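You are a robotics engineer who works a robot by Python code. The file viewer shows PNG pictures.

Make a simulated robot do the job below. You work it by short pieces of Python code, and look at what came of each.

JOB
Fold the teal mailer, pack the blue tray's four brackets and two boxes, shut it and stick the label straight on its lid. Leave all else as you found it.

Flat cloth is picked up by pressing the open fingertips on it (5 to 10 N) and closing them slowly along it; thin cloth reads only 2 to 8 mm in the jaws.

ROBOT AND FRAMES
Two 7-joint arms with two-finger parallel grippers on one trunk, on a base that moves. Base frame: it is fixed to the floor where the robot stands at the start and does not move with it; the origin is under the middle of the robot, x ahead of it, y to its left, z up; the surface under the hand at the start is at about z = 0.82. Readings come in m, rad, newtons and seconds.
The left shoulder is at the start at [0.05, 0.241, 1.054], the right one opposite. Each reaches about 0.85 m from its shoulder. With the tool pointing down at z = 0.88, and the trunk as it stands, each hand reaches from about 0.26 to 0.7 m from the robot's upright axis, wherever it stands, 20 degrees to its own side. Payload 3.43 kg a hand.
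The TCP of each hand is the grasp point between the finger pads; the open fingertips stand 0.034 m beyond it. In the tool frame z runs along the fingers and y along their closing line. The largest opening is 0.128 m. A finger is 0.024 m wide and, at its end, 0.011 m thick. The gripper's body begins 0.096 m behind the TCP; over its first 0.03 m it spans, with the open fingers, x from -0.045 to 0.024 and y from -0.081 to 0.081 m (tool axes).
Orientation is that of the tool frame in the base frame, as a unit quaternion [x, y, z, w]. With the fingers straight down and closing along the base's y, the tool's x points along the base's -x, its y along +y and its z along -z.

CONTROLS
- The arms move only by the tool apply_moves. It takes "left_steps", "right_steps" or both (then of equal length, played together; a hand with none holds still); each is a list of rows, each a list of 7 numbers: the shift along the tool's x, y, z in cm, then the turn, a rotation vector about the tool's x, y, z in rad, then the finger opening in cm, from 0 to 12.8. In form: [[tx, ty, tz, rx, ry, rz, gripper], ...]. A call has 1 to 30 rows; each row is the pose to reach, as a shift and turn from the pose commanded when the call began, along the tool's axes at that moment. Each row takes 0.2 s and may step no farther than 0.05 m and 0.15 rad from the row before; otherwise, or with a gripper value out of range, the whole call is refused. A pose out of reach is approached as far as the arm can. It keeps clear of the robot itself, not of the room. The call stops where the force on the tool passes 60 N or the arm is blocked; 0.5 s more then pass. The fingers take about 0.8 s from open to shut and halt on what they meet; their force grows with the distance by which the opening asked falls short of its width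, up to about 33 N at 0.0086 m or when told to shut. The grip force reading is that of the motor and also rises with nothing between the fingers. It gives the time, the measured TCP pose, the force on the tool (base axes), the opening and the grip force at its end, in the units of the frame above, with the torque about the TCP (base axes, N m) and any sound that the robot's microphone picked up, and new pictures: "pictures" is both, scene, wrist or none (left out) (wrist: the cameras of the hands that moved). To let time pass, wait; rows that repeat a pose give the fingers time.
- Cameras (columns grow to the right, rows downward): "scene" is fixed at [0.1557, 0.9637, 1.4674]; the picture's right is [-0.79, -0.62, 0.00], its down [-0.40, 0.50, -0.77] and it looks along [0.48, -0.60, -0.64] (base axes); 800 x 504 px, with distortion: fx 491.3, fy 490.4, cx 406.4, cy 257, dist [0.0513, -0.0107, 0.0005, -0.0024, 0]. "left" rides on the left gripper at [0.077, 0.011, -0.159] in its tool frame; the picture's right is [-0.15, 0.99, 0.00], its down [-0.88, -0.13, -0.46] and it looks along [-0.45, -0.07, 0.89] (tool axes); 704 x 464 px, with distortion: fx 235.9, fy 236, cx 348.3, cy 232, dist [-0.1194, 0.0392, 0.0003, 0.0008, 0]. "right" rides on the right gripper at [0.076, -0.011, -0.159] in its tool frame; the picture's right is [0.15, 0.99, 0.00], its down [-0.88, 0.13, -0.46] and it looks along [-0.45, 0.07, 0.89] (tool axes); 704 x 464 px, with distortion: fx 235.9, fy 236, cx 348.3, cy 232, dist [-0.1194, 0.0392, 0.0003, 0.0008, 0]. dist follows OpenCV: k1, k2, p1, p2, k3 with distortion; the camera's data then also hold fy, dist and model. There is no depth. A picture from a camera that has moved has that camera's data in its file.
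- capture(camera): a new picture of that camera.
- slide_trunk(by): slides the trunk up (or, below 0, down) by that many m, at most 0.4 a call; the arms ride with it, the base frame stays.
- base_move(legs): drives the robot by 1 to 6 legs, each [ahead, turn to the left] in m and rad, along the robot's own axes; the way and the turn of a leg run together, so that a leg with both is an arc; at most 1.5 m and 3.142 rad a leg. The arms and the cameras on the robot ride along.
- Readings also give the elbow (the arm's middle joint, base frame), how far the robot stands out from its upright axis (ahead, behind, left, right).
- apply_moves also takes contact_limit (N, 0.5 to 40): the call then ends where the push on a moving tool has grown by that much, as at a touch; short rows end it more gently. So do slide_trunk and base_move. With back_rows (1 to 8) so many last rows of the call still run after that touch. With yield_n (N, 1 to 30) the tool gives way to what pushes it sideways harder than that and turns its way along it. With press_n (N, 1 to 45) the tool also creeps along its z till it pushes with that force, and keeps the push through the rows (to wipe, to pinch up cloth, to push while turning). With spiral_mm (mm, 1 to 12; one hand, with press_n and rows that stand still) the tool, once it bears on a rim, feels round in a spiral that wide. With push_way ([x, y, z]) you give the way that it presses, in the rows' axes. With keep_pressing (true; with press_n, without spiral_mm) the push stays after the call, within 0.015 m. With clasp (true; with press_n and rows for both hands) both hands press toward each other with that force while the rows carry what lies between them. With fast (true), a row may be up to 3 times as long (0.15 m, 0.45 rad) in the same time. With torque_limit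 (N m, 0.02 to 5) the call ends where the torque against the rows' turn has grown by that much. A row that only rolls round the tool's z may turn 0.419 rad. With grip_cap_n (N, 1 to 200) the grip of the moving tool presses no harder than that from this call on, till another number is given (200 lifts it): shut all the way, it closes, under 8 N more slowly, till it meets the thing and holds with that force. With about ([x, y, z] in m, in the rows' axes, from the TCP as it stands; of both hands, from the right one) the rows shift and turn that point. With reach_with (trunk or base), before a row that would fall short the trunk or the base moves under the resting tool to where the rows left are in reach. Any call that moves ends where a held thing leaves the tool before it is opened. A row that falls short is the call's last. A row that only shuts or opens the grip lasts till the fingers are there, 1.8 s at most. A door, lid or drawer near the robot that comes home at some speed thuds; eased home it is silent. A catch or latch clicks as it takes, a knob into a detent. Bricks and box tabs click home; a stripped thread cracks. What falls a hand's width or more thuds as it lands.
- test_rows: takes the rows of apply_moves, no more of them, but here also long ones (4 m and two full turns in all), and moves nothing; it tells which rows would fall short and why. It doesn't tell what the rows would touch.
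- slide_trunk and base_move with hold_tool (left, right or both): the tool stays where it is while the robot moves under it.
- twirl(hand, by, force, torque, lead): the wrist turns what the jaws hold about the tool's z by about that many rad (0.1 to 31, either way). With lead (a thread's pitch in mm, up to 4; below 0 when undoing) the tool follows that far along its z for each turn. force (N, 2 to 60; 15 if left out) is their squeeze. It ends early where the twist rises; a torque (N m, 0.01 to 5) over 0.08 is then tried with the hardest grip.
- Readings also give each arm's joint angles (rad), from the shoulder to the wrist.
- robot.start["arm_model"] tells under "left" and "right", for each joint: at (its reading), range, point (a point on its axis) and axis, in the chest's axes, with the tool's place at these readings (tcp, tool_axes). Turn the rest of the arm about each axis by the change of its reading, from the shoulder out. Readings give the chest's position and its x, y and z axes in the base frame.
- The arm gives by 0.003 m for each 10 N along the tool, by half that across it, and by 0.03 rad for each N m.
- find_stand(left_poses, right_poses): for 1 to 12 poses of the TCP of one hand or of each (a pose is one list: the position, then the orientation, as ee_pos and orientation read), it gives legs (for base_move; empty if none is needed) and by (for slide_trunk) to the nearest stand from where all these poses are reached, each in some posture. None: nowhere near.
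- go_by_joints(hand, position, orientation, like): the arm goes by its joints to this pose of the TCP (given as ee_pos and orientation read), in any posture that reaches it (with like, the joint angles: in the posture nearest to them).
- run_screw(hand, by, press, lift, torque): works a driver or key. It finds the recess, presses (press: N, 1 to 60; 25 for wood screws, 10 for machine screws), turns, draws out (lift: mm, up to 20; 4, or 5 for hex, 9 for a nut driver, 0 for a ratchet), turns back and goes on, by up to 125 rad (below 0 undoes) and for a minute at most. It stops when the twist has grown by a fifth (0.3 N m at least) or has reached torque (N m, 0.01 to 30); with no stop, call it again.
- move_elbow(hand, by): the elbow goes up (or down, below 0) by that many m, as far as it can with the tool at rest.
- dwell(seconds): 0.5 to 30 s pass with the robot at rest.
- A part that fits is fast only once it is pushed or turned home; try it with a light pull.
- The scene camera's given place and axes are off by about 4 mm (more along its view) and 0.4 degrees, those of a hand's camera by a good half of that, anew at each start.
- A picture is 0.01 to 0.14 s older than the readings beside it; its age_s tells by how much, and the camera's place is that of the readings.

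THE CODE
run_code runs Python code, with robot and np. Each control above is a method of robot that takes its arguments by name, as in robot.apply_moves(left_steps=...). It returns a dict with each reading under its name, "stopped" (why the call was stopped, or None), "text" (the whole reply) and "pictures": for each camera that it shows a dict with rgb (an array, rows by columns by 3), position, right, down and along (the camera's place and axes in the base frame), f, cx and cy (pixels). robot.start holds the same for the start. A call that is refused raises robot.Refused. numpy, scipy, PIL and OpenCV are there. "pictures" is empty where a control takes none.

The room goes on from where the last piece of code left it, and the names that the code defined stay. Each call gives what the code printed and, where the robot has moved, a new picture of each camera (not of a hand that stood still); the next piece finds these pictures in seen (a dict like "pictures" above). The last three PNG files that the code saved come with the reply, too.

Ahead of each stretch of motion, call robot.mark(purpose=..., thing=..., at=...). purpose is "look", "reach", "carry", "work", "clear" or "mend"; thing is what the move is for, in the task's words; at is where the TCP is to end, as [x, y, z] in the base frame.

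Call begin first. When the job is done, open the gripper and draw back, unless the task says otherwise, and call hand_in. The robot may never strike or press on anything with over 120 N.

Request:
begin()

```text
The code runs in /workdir/runs/start0.
t: 0.0
left_ee_pos: [0.349, 0.3801, 0.9934]
left_orientation: [-0.001, 1.0, -0.001, 0.0]
left_force: [-0.3, 0.5, 1.2]
left_torque: [-0.03, -0.03, 0.03]
left_finger_gap: 0.128
left_grip_force: 0.0
left_joint angles: [-0.11, 2.019, 0.424, 1.957, 2.098, -1.658, 0.532]
left_elbow: [0.0812, 0.517, 1.1954]
right_ee_pos: [0.3674, 0.0618, 1.0479]
right_orientation: [0.0, 1.0, 0.0, 0.001]
right_force: [-0.3, 0.2, 0.7]
right_torque: [-0.02, -0.02, -0.02]
right_finger_gap: 0.128
right_grip_force: 0.1
right_joint angles: [1.908, -0.031, -1.201, 1.386, -1.281, 1.967, -1.602]
right_elbow: [0.34, -0.2151, 1.1615]
trunk travel left (down, up): [-0.225, 0.176]
robot x, y, heading: [0.0013, 0.0005, -0.004]
stands out: [0.415, 0.28, 0.589, 0.296]
chest position: [-0.0004, -0.0005, 1.0535]
chest axes: [[1.0, 0.0, 0.0], [0.0, 1.0, 0.0], [0.0, 0.0, 1.0]]
at 0 s; pictures: scene, right, left
```

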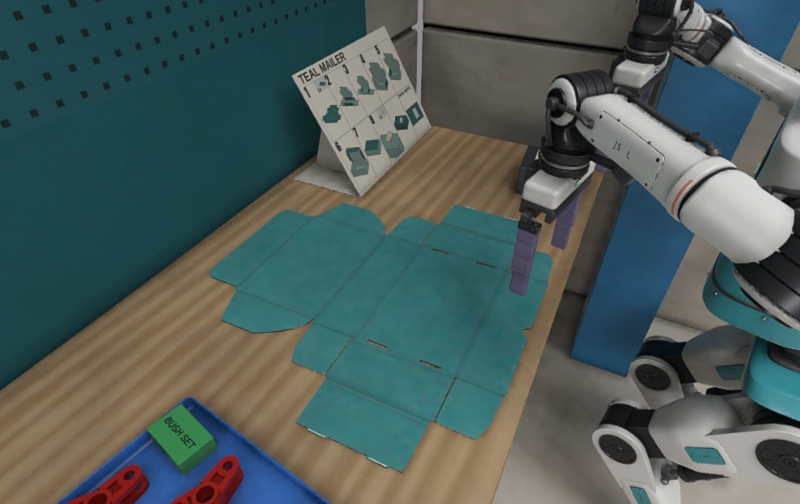

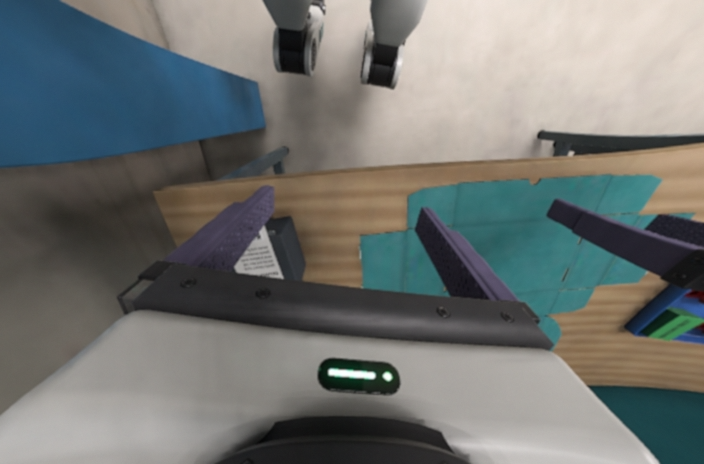

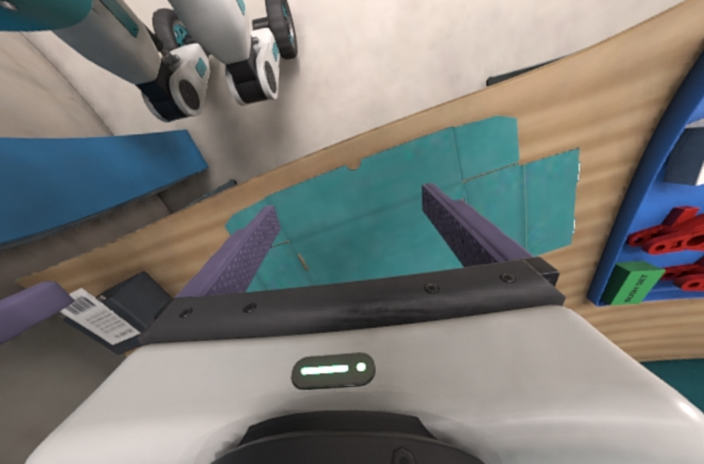

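```python
import numpy as np, cv2, os
from PIL import Image
print(robot.start.keys())
print(os.getcwd())
P=robot.start['pictures']
for k,v in P.items():
    print(k,{kk:(vv if kk!='rgb' else vv.shape) for kk,vv in v.items()})
    Image.fromarray(v['rgb']).save(f's0_{k}.png')
print(robot.start['arm_model'])
im=P['scene']['rgb']
def crop(im,x0,y0,x1,y1,s,name):
    c=cv2.resize(im[y0:y1,x0:x1],None,fx=s,fy=s,interpolation=cv2.INTER_CUBIC)
    Image.fromarray(c).save(name)
crop(im,280,15,445,205,6,'card.png')
crop(im,190,180,580,490,3,'blank.png')
print([m for m in dir(robot) if not m.startswith('_')])
```

```text
dict_keys(['stopped', 'text', 't', 'left_ee_pos', 'left_orientation', 'left_force', 'left_torque', 'left_finger_gap', 'left_grip_force', 'left_joint angles', 'left_elbow', 'right_ee_pos', 'right_orientation', 'right_force', 'right_torque', 'right_finger_gap', 'right_grip_force', 'right_joint angles', 'right_elbow', 'trunk travel left (down, up)', 'robot x, y, heading', 'stands out', 'chest position', 'chest axes', 'pictures', 'arm_model'])
/workdir/runs/start0
scene {'position': array([0.1557, 0.9637, 1.4674]), 'right': array([-0.7859, -0.6184,  0.    ]), 'down': array([-0.3954,  0.5025, -0.7688]), 'along': array([ 0.4754, -0.6042, -0.6394]), 'f': 491.3, 'cx': 406.4, 'cy': 257.0, 'fy': 490.4, 'dist': array([ 0.0513, -0.0107,  0.0005, -0.0024,  0.    ]), 'model': 'radial', 'age_s': 0.038, 'rgb': (504, 800, 3)}
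right {'position': array([0.2922, 0.0493, 1.2068]), 'right': array([-0.1469,  0.9892,  0.0012]), 'down': array([0.8796, 0.1301, 0.4576]), 'along': array([ 0.4525,  0.0683, -0.8892]), 'f': 235.9, 'cx': 348.3, 'cy': 232.0, 'fy': 236.0, 'dist': array([-0.1194,  0.0392,  0.0003,  0.0008,  0.    ]), 'model': 'radial', 'age_s': 0.041, 'rgb': (464, 704, 3)}
left {'position': array([0.2713, 0.3921, 1.1507]), 'right': array([ 1.464e-01,  9.892e-01, -1.000e-04]), 'down': array([ 0.8803, -0.1302,  0.4562]), 'along': array([ 0.4513, -0.0668, -0.8898]), 'f': 235.9, 'cx': 348.3, 'cy': 232.0, 'fy': 236.0, 'dist': array([-0.1194,  0.0392,  0.0003,  0.0008,  0.    ]), 'model': 'radial', 'age_s': 0.049, 'rgb': (464, 704, 3)}
{'left': {'at': [-0.10908, 2.02004, 0.42377, 1.95669, 2.09771, -1.65754, 0.5325], 'range': [[-1.15192, 2.96706], [-0.40143, 2.56563], [-2.56563, 2.56563], [0.03491, 2.51327], [-2.86234, 2.86234], [-2.00713, 2.00713], [-3.00197, 3.00197]], 'point': [[0.05, 0.1768, 0.0], [0.05, 0.2412, 0.0], [0.0544, 0.3249, 0.0401], [0.0836, 0.5168, 0.1392], [0.1741, 0.4837, 0.1575], [0.3493, 0.3808, 0.1752], [0.3493, 0.3808, 0.1202]], 'axis': [[0.0, -1.0, 0.0], [0.9941, 0.0, -0.1089], [-0.0473, -0.9008, -0.4316], [0.3194, 0.3958, -0.861], [-0.859, 0.5045, -0.0867], [-0.5064, -0.8623, -0.0002], [-0.0002, -0.0002, 1.0]], 'slides': [False, False, False, False, False, False, False], 'tcp': [0.3493, 0.3809, -0.0608], 'tool_axes': [[-1.0, -0.0014, -0.0002], [-0.0014, 1.0, 0.0002], [0.0002, 0.0002, -1.0]]}, 'right': {'at': [1.90747, -0.03159, -1.20114, 1.38562, -1.2809, 1.96699, -1.60204], 'range': [[-1.15192, 2.96706], [-0.40143, 2.56563], [-2.56563, 2.56563], [0.03491, 2.51327], [-2.86234, 2.86234], [-2.00713, 2.00713], [-3.00197, 3.00197]], 'point': [[0.05, -0.1767, 0.0], [0.05, -0.2411,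 0.0], [0.1377, -0.2382, 0.0307], [0.3395, -0.2127, 0.109], [0.3614, -0.1271, 0.1514], [0.3673, 0.061, 0.2302], [0.3673, 0.061, 0.1752]], 'axis': [[0.0, -1.0, 0.0], [0.3304, 0.0, -0.9438], [0.9434, 0.0315, 0.3302], [-0.2973, -0.3612, 0.8838], [0.0291, 0.9218, 0.3865], [-0.9995, 0.0315, 0.0], [0.0, 0.0006, -1.0]], 'slides': [False, False, False, False, False, False, False], 'tcp': [0.3673, 0.0611, -0.0058], 'tool_axes': [[-1.0, 0.0003, 0.0], [0.0003, 1.0, 0.0006], [0.0, 0.0006, -1.0]]}}
['Refused', 'start']
at 0 s; pictures: s0_left.png, card.png, blank.png
```

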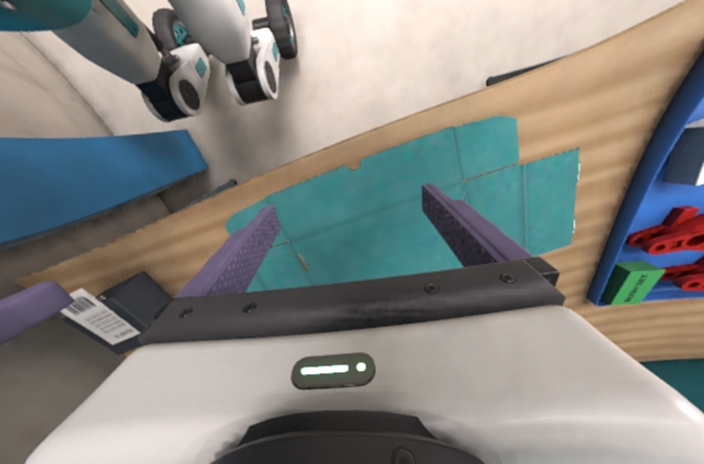

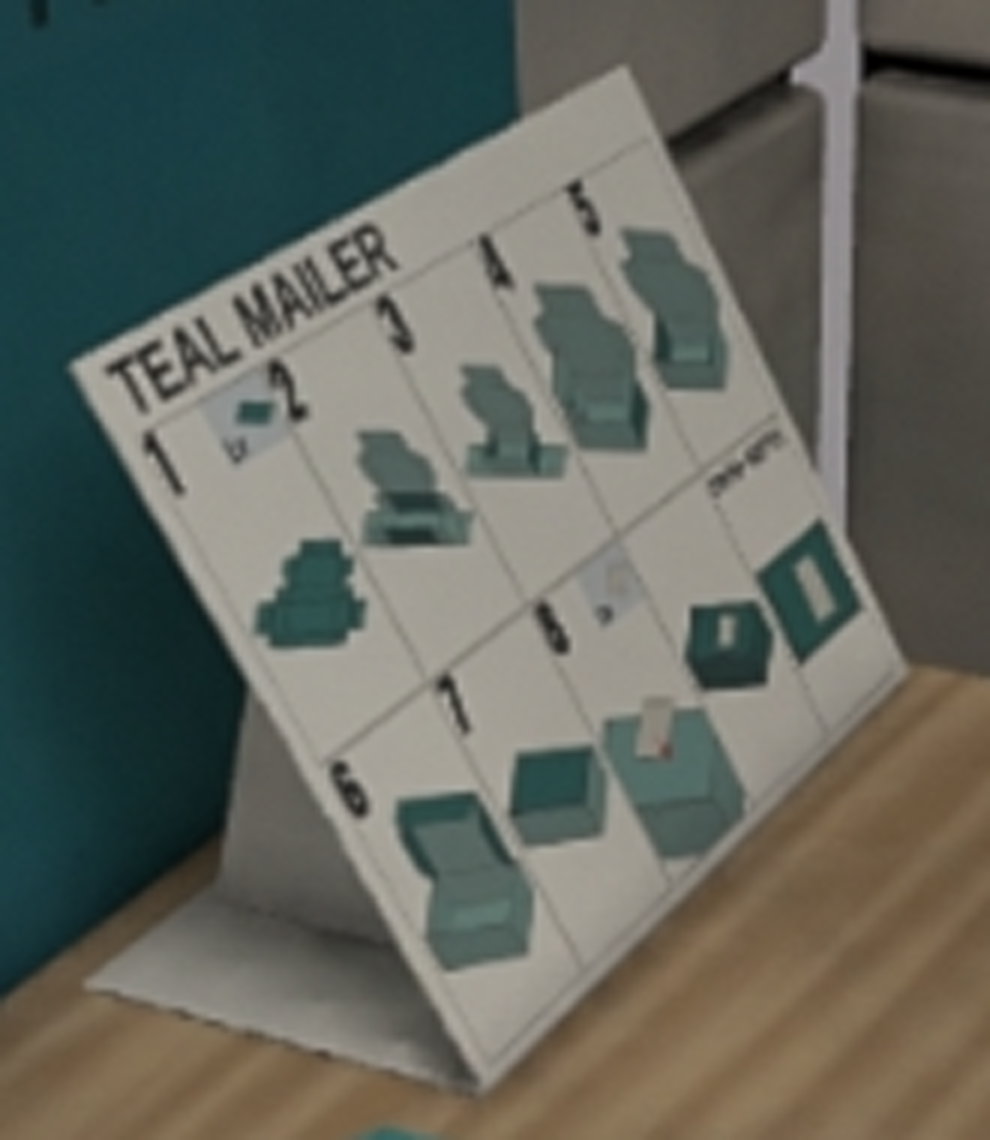

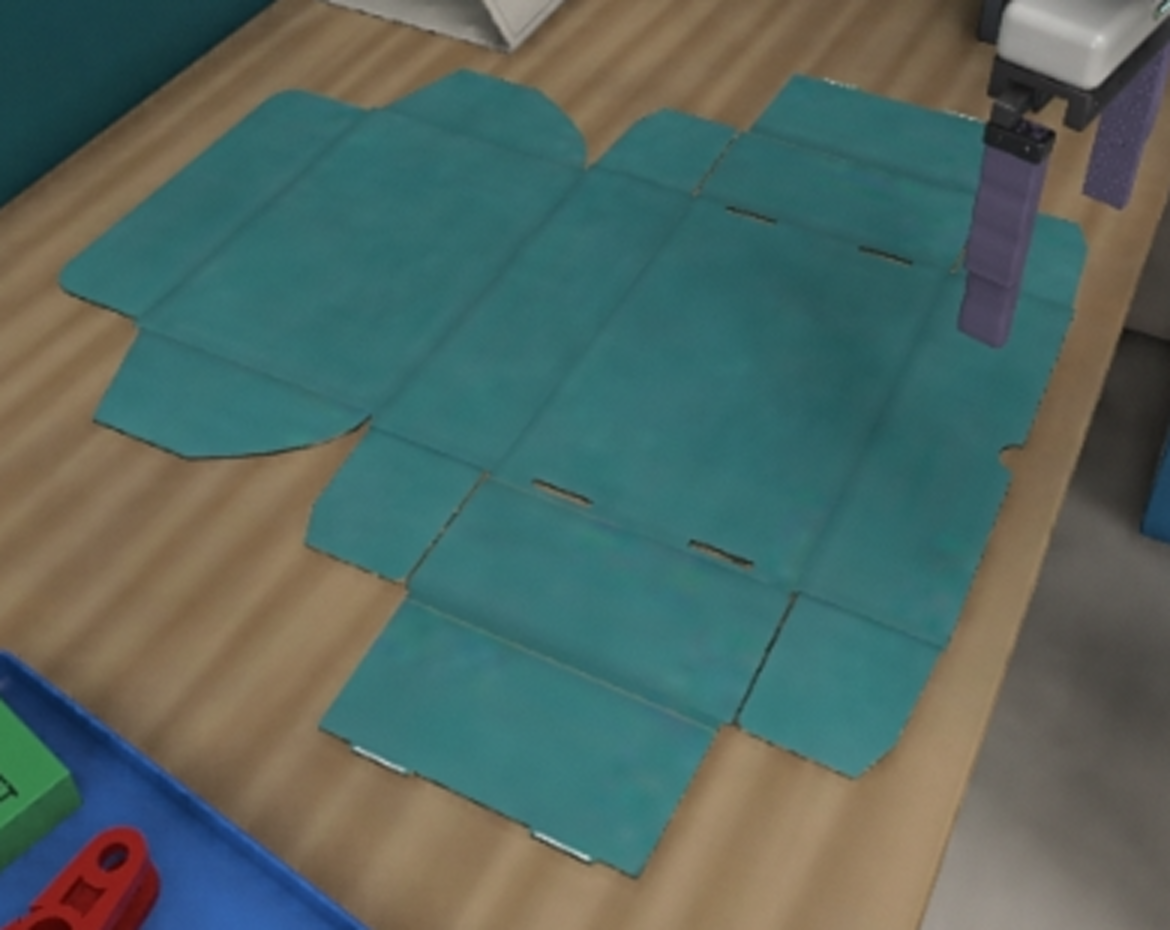

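```python
from scipy.spatial.transform import Rotation as Rot
def camR(c): return np.array([c['right'],c['down'],c['along']])
def proj(c,pts):
    pts=np.atleast_2d(np.asarray(pts,float))
    q=(pts-c['position'])@camR(c).T
    x=q[:,0]/q[:,2]; y=q[:,1]/q[:,2]
    k1,k2,p1,p2,k3=c['dist']
    r2=x*x+y*y
    f=1+k1*r2+k2*r2**2+k3*r2**3
    xd=x*f+2*p1*x*y+p2*(r2+2*x*x); yd=y*f+p1*(r2+2*y*y)+2*p2*x*y
    uv=np.stack([c['f']*xd+c['cx'],c['fy']*yd+c['cy']],1)
    uv[(q[:,2]<=0.005)|(r2>4.5)]=-1e4
    return uv
def ray(c,u,v):
    K=np.array([[c['f'],0,c['cx']],[0,c['fy'],c['cy']],[0,0,1]])
    n=cv2.undistortPointsIter(np.array([[[u,v]]],float),K,np.array(c['dist']),None,None,(cv2.TERM_CRITERIA_COUNT|cv2.TERM_CRITERIA_EPS,100,1e-9))[0,0]
    d=camR(c).T@np.array([n[0],n[1],1.])
    return d/np.linalg.norm(d)
def onz(c,u,v,z):
    d=ray(c,u,v); t=(z-c['position'][2])/d[2]
    return c['position']+t*d
def onplane(c,u,v,p0,n):
    d=ray(c,u,v); n=np.array(n,float); t=((np.array(p0)-c['position'])@n)/(d@n)
    return c['position']+t*d
def tri(obs):
    A=np.zeros((3,3)); b=np.zeros(3)
    for c,u,v in obs:
        d=ray(c,u,v); M=np.eye(3)-np.outer(d,d); A+=M; b+=M@c['position']
    p=np.linalg.solve(A,b)
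    return p,[np.round(proj(c,p)[0]-[u,v],1) for c,u,v in obs]
def ortho(c,z,x0,x1,y0,y1,res=0.001,name=None,grid=0.05,gain=1.0):
    # picture: up = +x, left = +y
    xs=np.arange(x1,x0,-res); ys=np.arange(y1,y0,-res)
    X,Y=np.meshgrid(xs,ys,indexing='ij')
    uv=proj(c,np.stack([X.ravel(),Y.ravel(),np.full(X.size,z)],1)).astype(np.float32)
    o=cv2.remap(c['rgb'],uv[:,0].reshape(X.shape),uv[:,1].reshape(X.shape),cv2.INTER_CUBIC)
    o=np.clip(o.astype(float)*gain,0,255).astype(np.uint8)
    if grid:
        o=o.copy()
        for gx in np.arange(np.ceil(x0/grid)*grid,x1,grid):
            r=int(round((x1-gx)/res)); cv2.line(o,(0,r),(12,r),(255,255,0),1); cv2.putText(o,f'{gx:.2f}',(14,r+4),0,0.4,(255,255,0),1)
            for gy in np.arange(np.ceil(y0/grid)*grid,y1,grid):
                cc=int(round((y1-gy)/res)); cv2.circle(o,(cc,r),1,(255,255,0),-1)
        for gy in np.arange(np.ceil(y0/grid)*grid,y1,grid):
            cc=int(round((y1-gy)/res)); cv2.line(o,(cc,0),(cc,12),(255,255,0),1); cv2.putText(o,f'{gy:.2f}',(cc-14,24),0,0.4,(255,255,0),1)
    if name: Image.fromarray(o).save(name)
    return o
S0=P['scene'];L0=P['left'];R0=P['right']
ortho(S0,0.82,0.2,1.0,-0.3,1.0,0.001,'o_scene.png',gain=1.4)
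ortho(L0,0.82,0.2,0.8,-0.3,1.1,0.001,'o_left.png')
ortho(R0,0.82,0.2,0.8,-0.3,1.1,0.001,'o_right.png')
```

```text
at 0 s; pictures: o_scene.png, o_left.png, o_right.png
```

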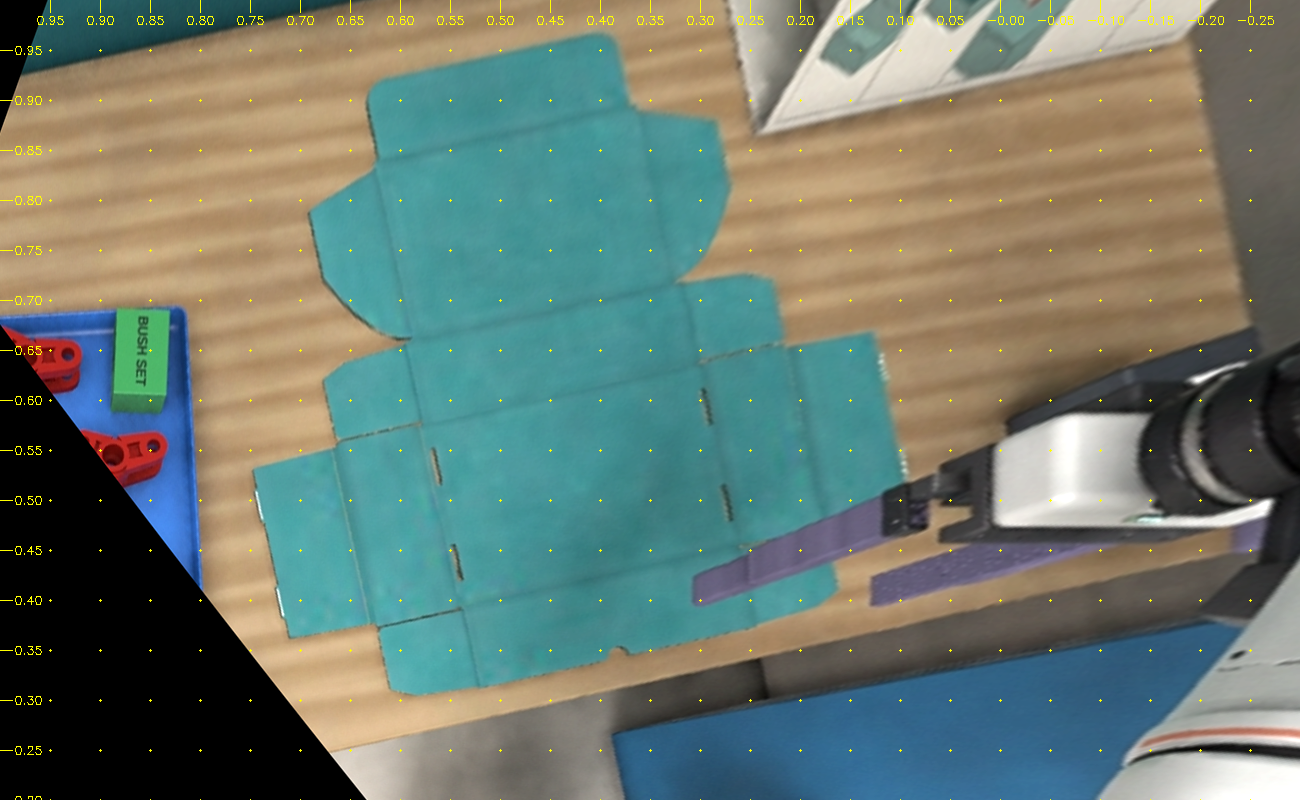

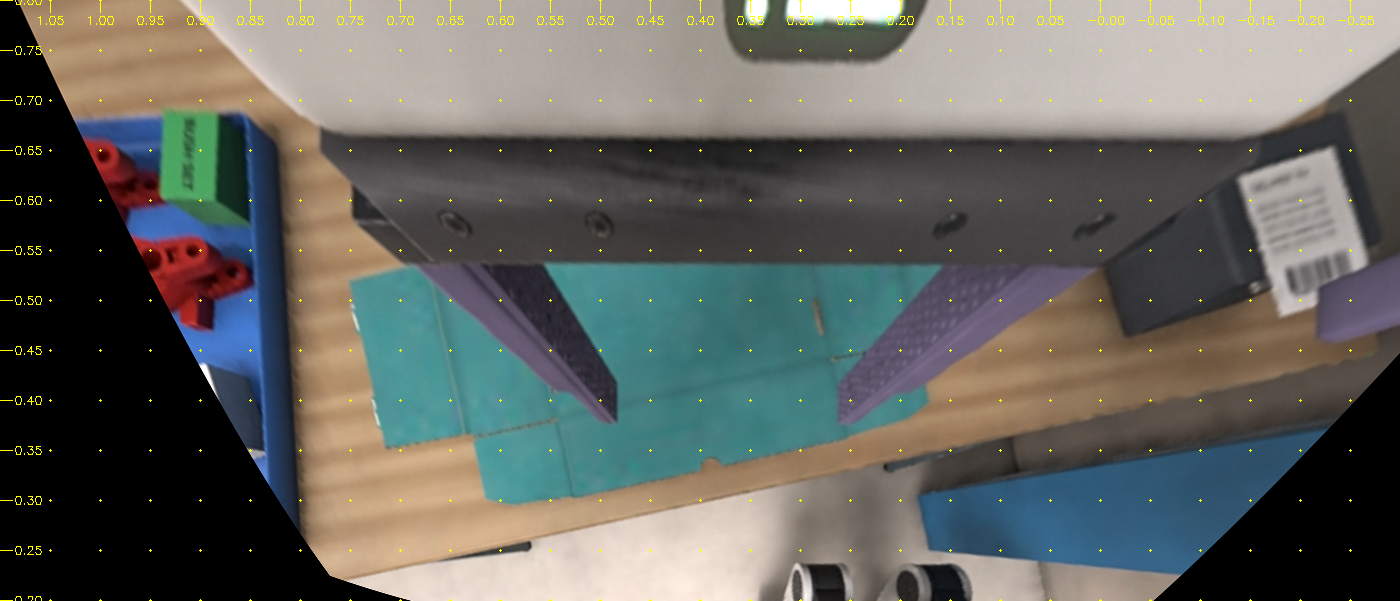

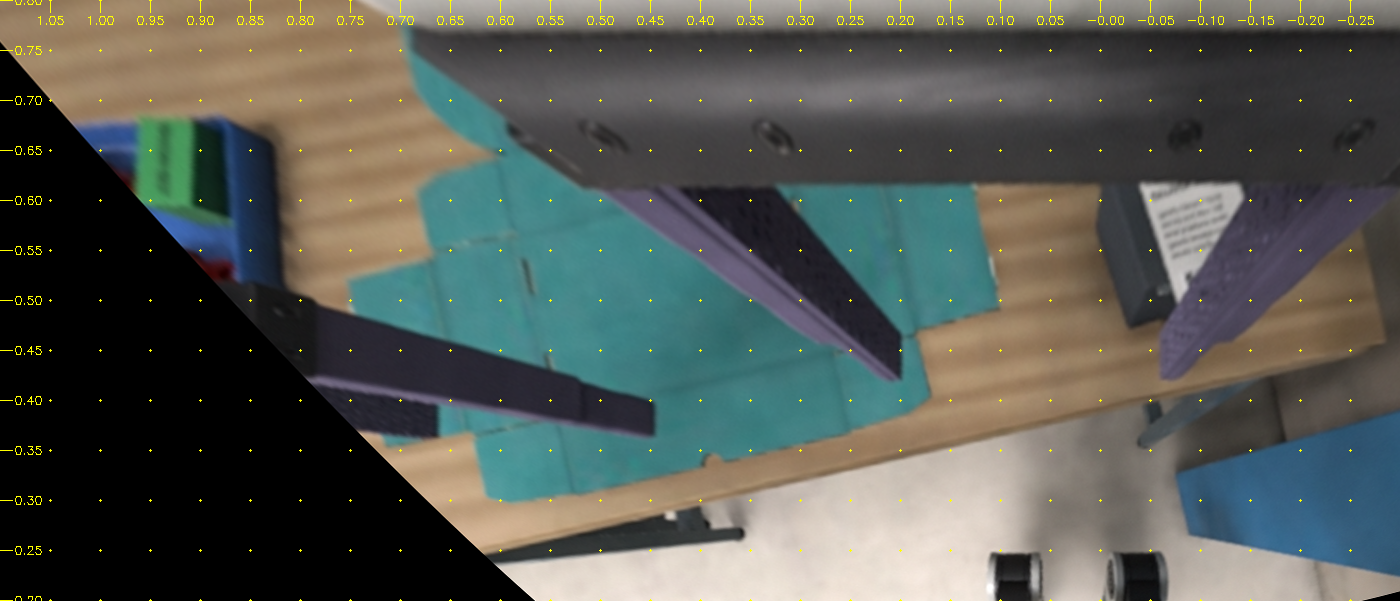

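```python
def crop(im,x0,y0,x1,y1,s,name,gain=1.0,tick=10):
    c=cv2.resize(im[y0:y1,x0:x1],None,fx=s,fy=s,interpolation=cv2.INTER_CUBIC)
    c=np.clip(c.astype(float)*gain,0,255).astype(np.uint8).copy()
    for x in range((x0//tick+1)*tick,x1,tick):
        X=int((x-x0+0.5)*s); cv2.line(c,(X,0),(X,6),(255,255,0),1)
        if x%(2*tick)==0: cv2.putText(c,str(x),(X-12,18),0,0.4,(255,255,0),1)
    for y in range((y0//tick+1)*tick,y1,tick):
        Y=int((y-y0+0.5)*s); cv2.line(c,(0,Y),(6,Y),(255,255,0),1)
        if y%(2*tick)==0: cv2.putText(c,str(y),(8,Y+4),0,0.4,(255,255,0),1)
    Image.fromarray(c).save(name)
crop(S0['rgb'],280,310,550,485,5,'a.png',1.4)
crop(L0['rgb'],330,100,600,280,5,'b.png')
crop(R0['rgb'],440,160,704,350,5,'c.png')
```

```text
at 0 s; pictures: a.png, b.png, c.png
```

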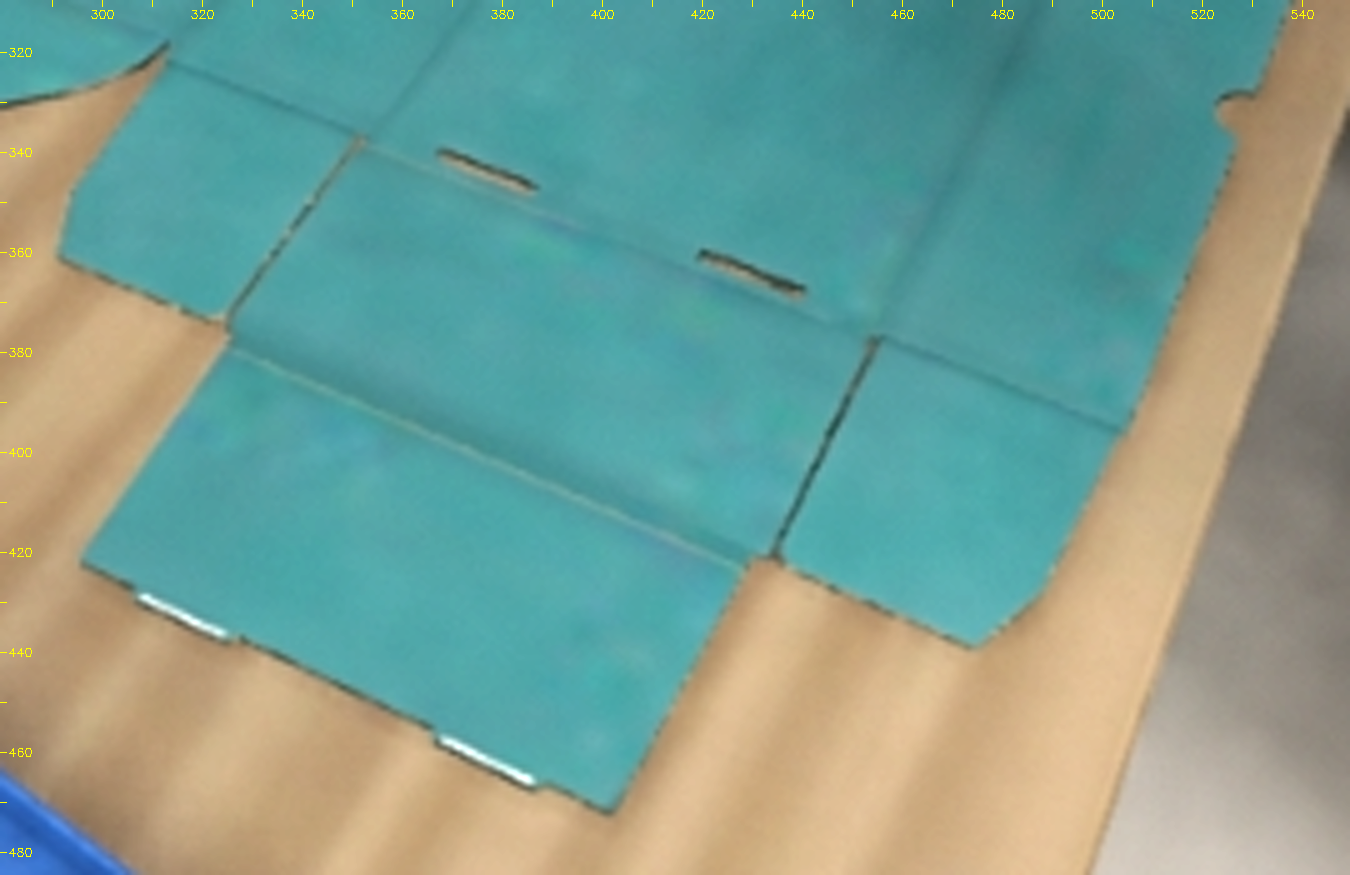

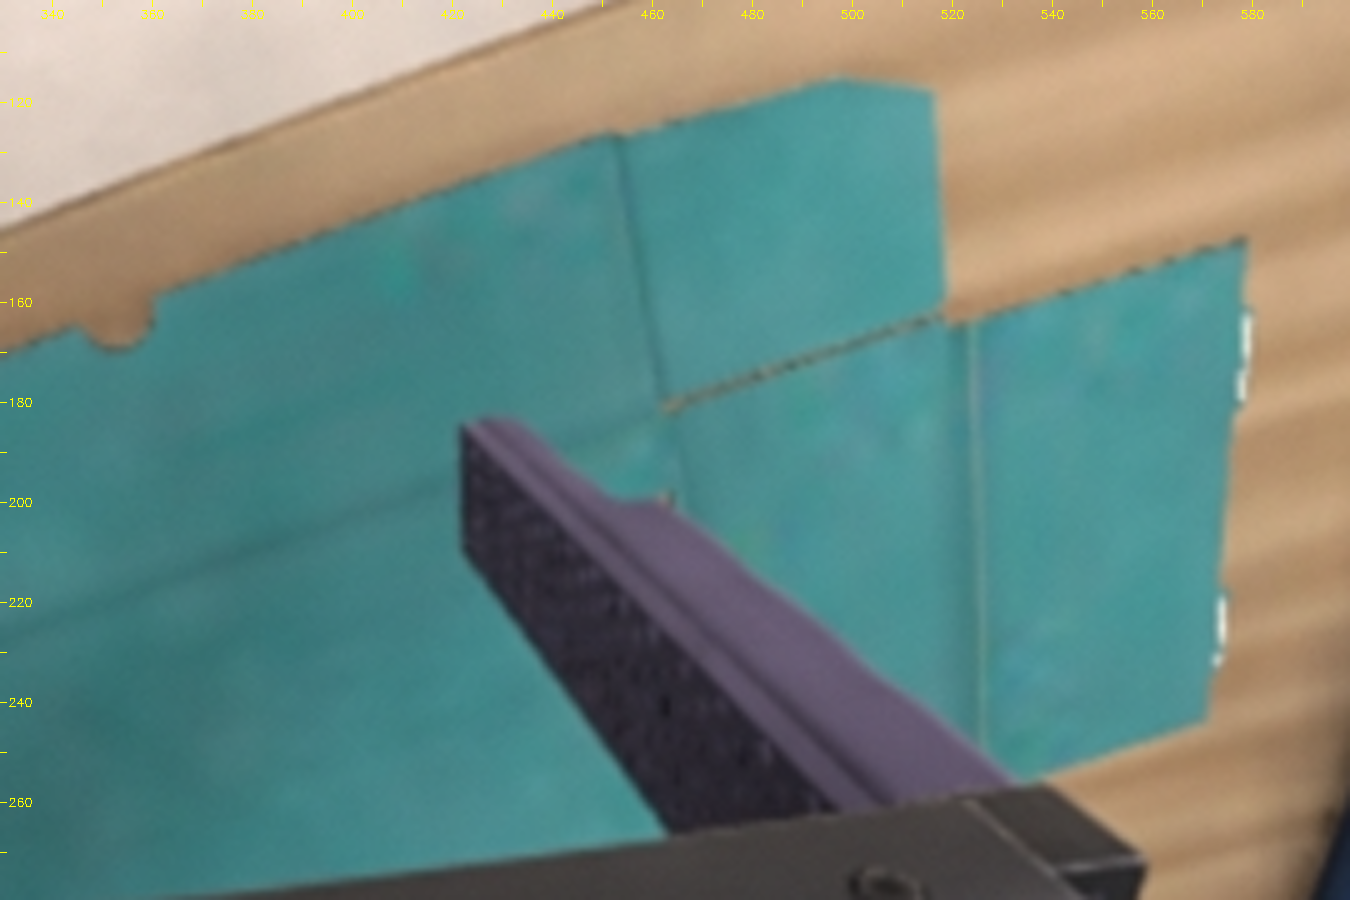

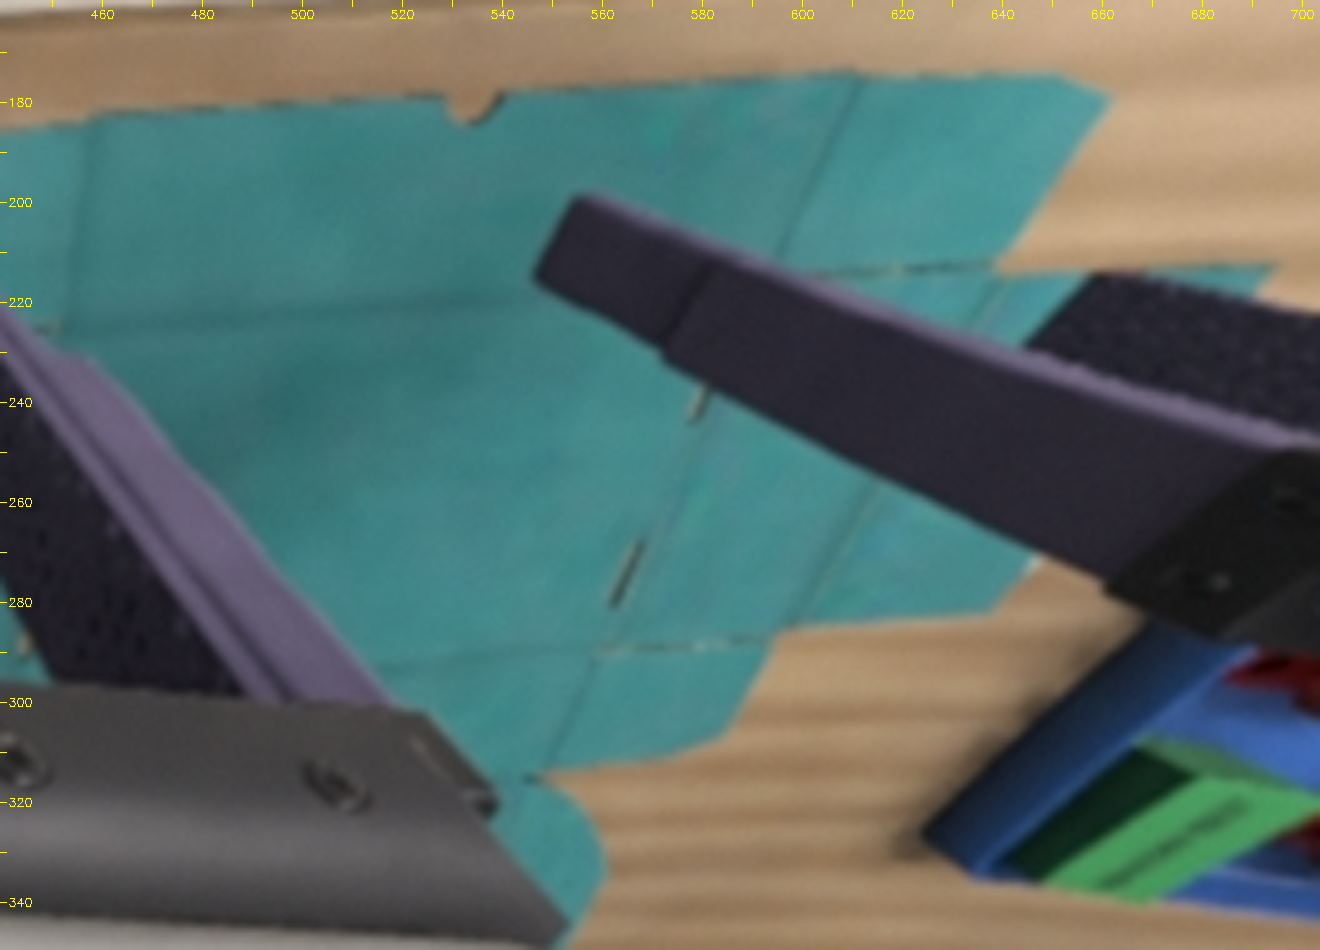

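```python
F={'notch':[(522.5,332.1),(353.5,169.5),(533.1,184.5)],
'crease_o':[(504.5,395.9),(452.9,126.1),(611.1,173.7)],
'ch0':[(487.5,429.1),(496.5,114.7),(650.5,174.1)],
'ch1':[(474.5,439.1),(516.3,117.7),(661.9,178.9)],
'earc':[(434.5,421.1),(518.7,162.1),(639.1,211.9)],
'root':[(454.7,377.1),(462.1,181.1),None],
'iwf':[(401.9,472.1),(578.9,147.1),(694.9,212.3)],
'iwb':[(295.9,422.1),(570.9,243.5),(638.5,281.9)],
'broot':[(351.9,337.1),None,(559.1,290.1)]}
np.set_printoptions(precision=4,suppress=True,linewidth=160)
for k,v in F.items():
    obs=[(c,*p) for c,p in zip((S0,L0,R0),v) if p]
    print(k,*tri(obs))
    if v[1] and v[2]: print('    LR',*tri(obs[1:]))
    print('    z=.82',[onz(c,u,w,0.82)[:2] for c,u,w in obs])
crop(S0['rgb'],200,190,420,345,6,'a.png',1.4)
crop(S0['rgb'],370,190,570,300,6,'b.png',1.4)
crop(L0['rgb'],20,240,200,380,7,'c.png')
```

```text
notch [0.3471 0.3892 0.8212] [array([2.4, 1.5]), array([0.7, 3. ]), array([-0. ,  0.2])]
    LR [0.3448 0.389  0.8207] [array([0.3, 1.4]), array([ 0.3, -1.1])]
    z=.82 [array([0.3522, 0.3877]), array([0.343 , 0.3888]), array([0.3469, 0.3901])]
crease_o [0.3065 0.5243 0.8229] [array([2.8, 2.6]), array([-1.7,  3.2]), array([1.6, 1.2])]
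    LR [0.3045 0.53   0.8147] [array([0.1, 0.7]), array([ 0.3, -0.5])]
    z=.82 [array([0.3128, 0.5207]), array([0.303 , 0.5277]), array([0.3052, 0.5237])]
ch0 [0.2986 0.5862 0.8224] [array([3.3, 2. ]), array([0.3, 3. ]), array([-0.4,  0.9])]
    LR [0.296  0.5858 0.822 ] [array([0.1, 1. ]), array([ 0.5, -0.7])]
    z=.82 [array([0.3045, 0.585 ]), array([0.295 , 0.5869]), array([0.2972, 0.5889])]
ch1 [0.3047 0.612  0.8229] [array([3.2, 2.6]), array([-1.1,  2.7]), array([0.7, 1.4])]
    LR [0.3023 0.6169 0.8173] [array([0. , 0.4]), array([ 0.2, -0.2])]
    z=.82 [array([0.3109, 0.6099]), array([0.3016, 0.615 ]), array([0.3027, 0.6131])]
earc [0.3653 0.6247 0.823 ] [array([2.8, 2.7]), array([-0.8,  2.5]), array([0.7, 1.2])]
    LR [0.3638 0.6294 0.8177] [array([0.1, 0.3]), array([ 0.1, -0.2])]
    z=.82 [array([0.3719, 0.6221]), array([0.3626, 0.6275]), array([0.3638, 0.6262])]
root [0.3849 0.5428 0.824 ] [array([2.6, 2.2]), array([0.4, 3.6])]
    z=.82 [array([0.3919, 0.5392]), array([0.3807, 0.5437])]
iwf [0.3549 0.7121 0.8227] [array([3.6, 3.3]), array([-0.7,  2.7]), array([0.2, 1.4])]
    LR [0.3526 0.716  0.8186] [array([0.1, 0.3]), array([ 0.1, -0.2])]
    z=.82 [array([0.3622, 0.7105]), array([0.3518, 0.7145]), array([0.3529, 0.714 ])]
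iwb [0.5205 0.7501 0.8235] [array([3. , 3.7]), array([0.6, 2. ]), array([-0.5,  1.4])]
    LR [0.5165 0.748  0.8233] [array([0.1, 0.1]), array([-0. , -0.1])]
    z=.82 [array([0.5303, 0.7475]), array([0.5187, 0.7514]), array([0.5187, 0.7543])]
broot [0.5697 0.5832 0.824 ] [array([1.5, 1.9]), array([-0.1,  1.8])]
    z=.82 [array([0.5772, 0.5793]), array([0.5674, 0.5856])]
at 0 s; pictures: a.png, b.png, c.png
```

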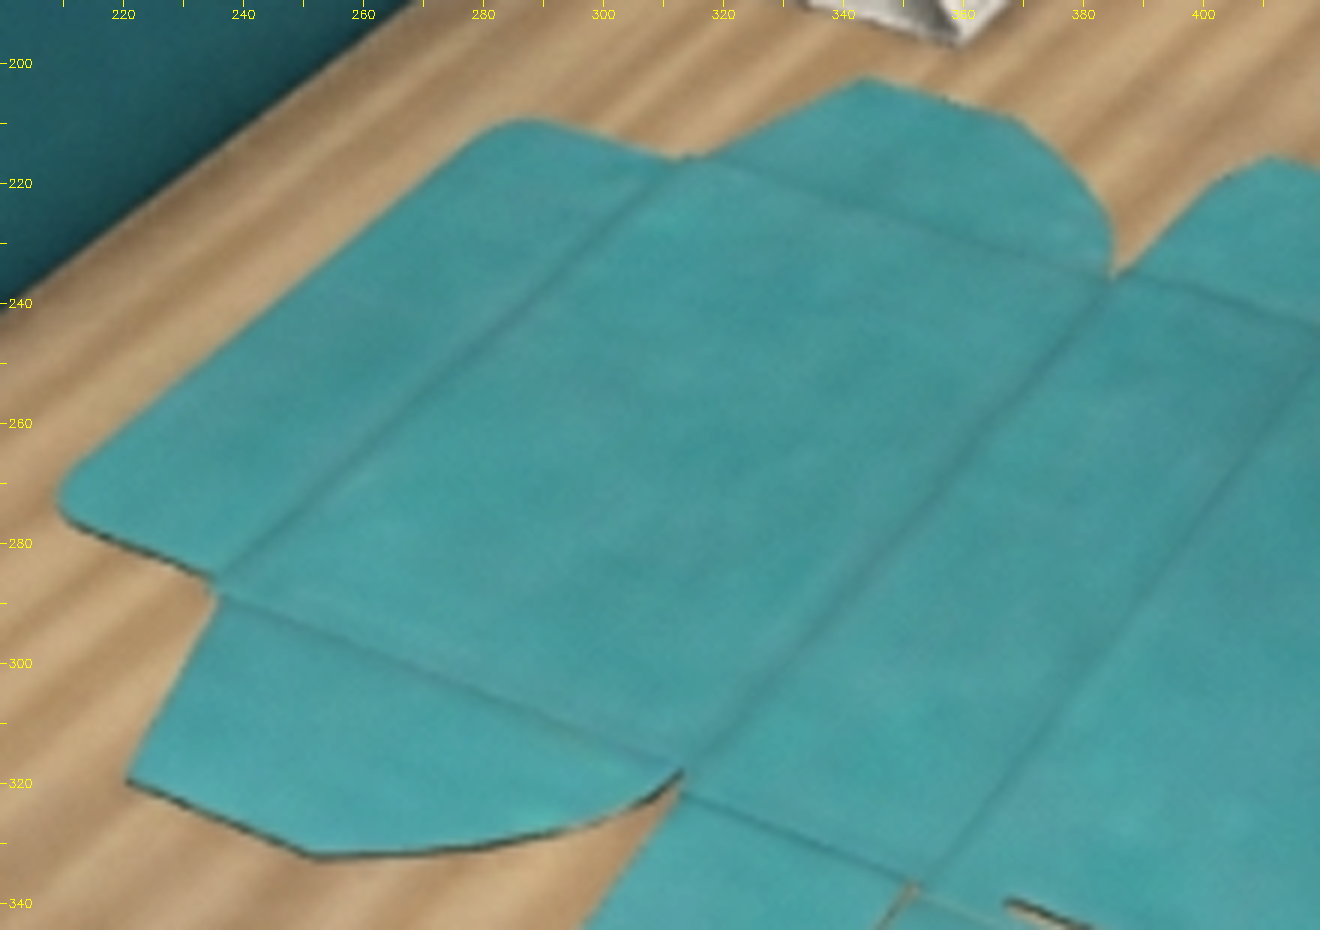

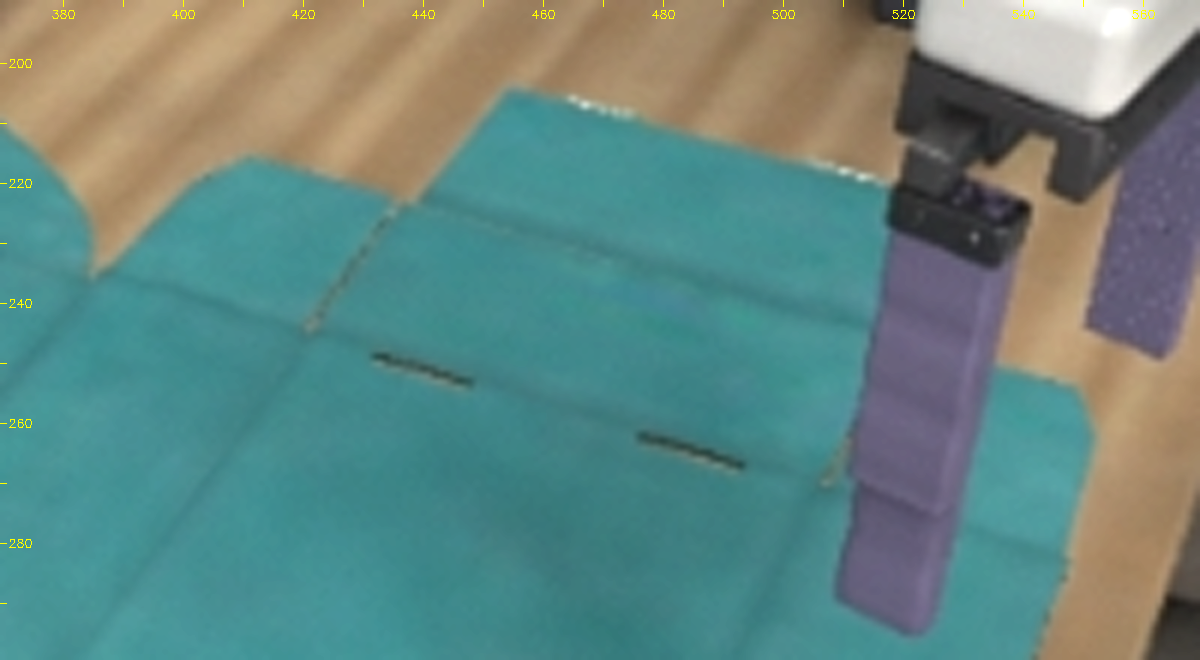

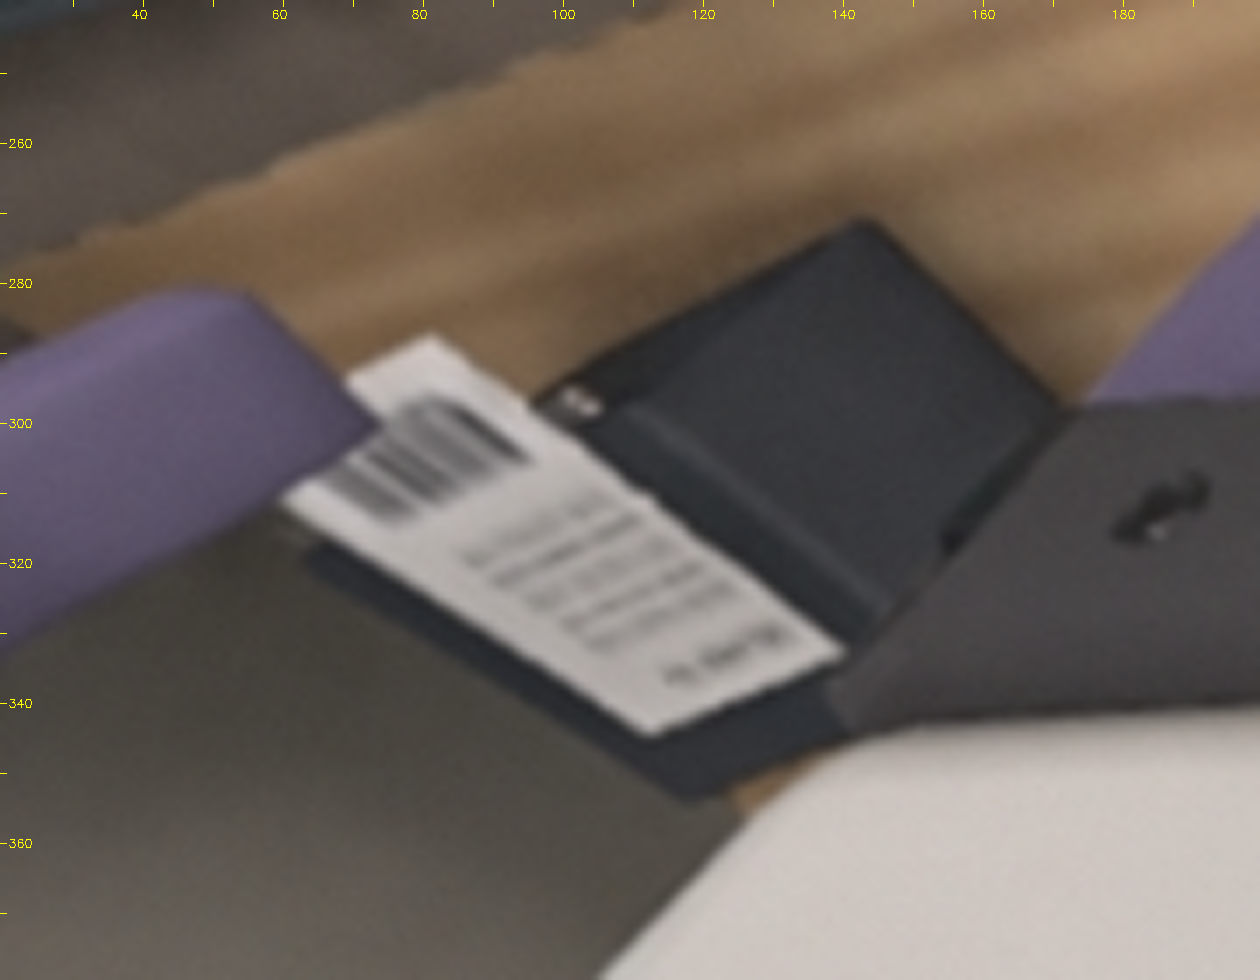

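```python
from scipy.optimize import least_squares
def adj(c,rv,dp):
    R=Rot.from_rotvec(rv).as_matrix()
    d=dict(c); 
    for k in('right','down','along'): d[k]=R@c[k]
    d['position']=c['position']+dp
    return d
keys=list(F)
def res(x):
    cs=[adj(S0,x[0:3],x[3:6]),adj(L0,x[6:9],x[9:12]),adj(R0,x[12:15],x[15:18])]
    z=x[18]; r=[]
    for i,k in enumerate(keys):
        p=[x[19+2*i],x[20+2*i],z]
        for c,o in zip(cs,F[k]):
            if o: r+=list((proj(c,p)[0]-o)/0.5)
    r+=list(x[0:3]/0.005)+list(x[3:6]/0.004)+list(x[6:9]/0.003)+list(x[9:12]/0.002)+list(x[12:15]/0.003)+list(x[15:18]/0.002)
    return np.array(r)
x0=np.zeros(19+2*len(keys)); x0[18]=0.822
for i,k in enumerate(keys): x0[19+2*i:21+2*i]=onz(S0,*F[k][0],0.822)[:2]
sol=least_squares(res,x0); x=sol.x
print(x[:19],np.abs(sol.fun).max())
for i,k in enumerate(keys): print(k,x[19+2*i:21+2*i])
SC_rv,SC_dp=x[0:3].copy(),x[3:6].copy()
def fixS(c): return adj(c,SC_rv,SC_dp)
S=fixS(S0); ZB=x[18]
pts={'fl_root':(454.7,377.1),'bl_root':(351.9,337.1),'br_root':(421.2,244.3),'fr_root':(507.3,270.0),'lid_bl':(313.3,317.8),'lid_br':(385,236.2),'lid_fl':(235.8,288.7),'lid_fr':(316.2,215.7)}
W={k:onz(S,*v,ZB) for k,v in pts.items()}
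for k in W: print(k,W[k])
ctr=(W['fl_root']+W['bl_root']+W['br_root']+W['fr_root'])/4
vv=(W['fl_root']-W['fr_root'])+(W['bl_root']-W['br_root'])+(W['lid_bl']-W['lid_br'])
uu=(W['lid_fl']+W['lid_fr'])/2-(W['fl_root']+W['fr_root'])/2
print(ctr,np.degrees(np.arctan2(-vv[0],vv[1])),np.degrees(np.arctan2(uu[1],uu[0])))
def orthoF(c,z,org,ang,u0,u1,v0,v1,res=0.001,name=None,grid=0.05,gain=1.0):
    R=Rot.from_euler('z',ang).as_matrix()
    d=dict(c)
    for k in('right','down','along'): d[k]=R.T@c[k]
    d['position']=R.T@(c['position']-np.array([org[0],org[1],0]))
    return ortho(d,z,u0,u1,v0,v1,res,name,grid,gain)
ang=(np.arctan2(-vv[0],vv[1])+np.arctan2(uu[1],uu[0]))/2
orthoF(S,ZB,ctr,ang,-0.24,0.52,-0.4,0.4,0.0006,'a.png',gain=1.4);
```

```text
[-0.0035  0.0065  0.0026 -0.0037  0.0017 -0.0023  0.0003 -0.0022  0.0025  0.0019 -0.001  -0.0003 -0.0003  0.002  -0.0037 -0.001   0.0006  0.0009  0.8219] 2.3549910055714918
notch [0.3455 0.3888]
crease_o [0.3052 0.5245]
ch0 [0.2969 0.5862]
ch1 [0.3032 0.6122]
earc [0.3638 0.6248]
root [0.383  0.5423]
iwf [0.3534 0.7121]
iwb [0.5192 0.75  ]
broot [0.5667 0.583 ]
fl_root [0.3836 0.542  0.8219]
bl_root [0.5668 0.5831 0.8219]
br_root [0.6286 0.305  0.8219]
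fr_root [0.446  0.2635 0.8219]
lid_bl [0.6508 0.5929 0.8219]
lid_br [0.7063 0.3314 0.8219]
lid_fl [0.8185 0.6311 0.8219]
lid_fr [0.8764 0.3707 0.8219]
[0.5063 0.4234 0.8219] 12.383486041796806 12.784679724529243
at 0 s; pictures: a.png
```

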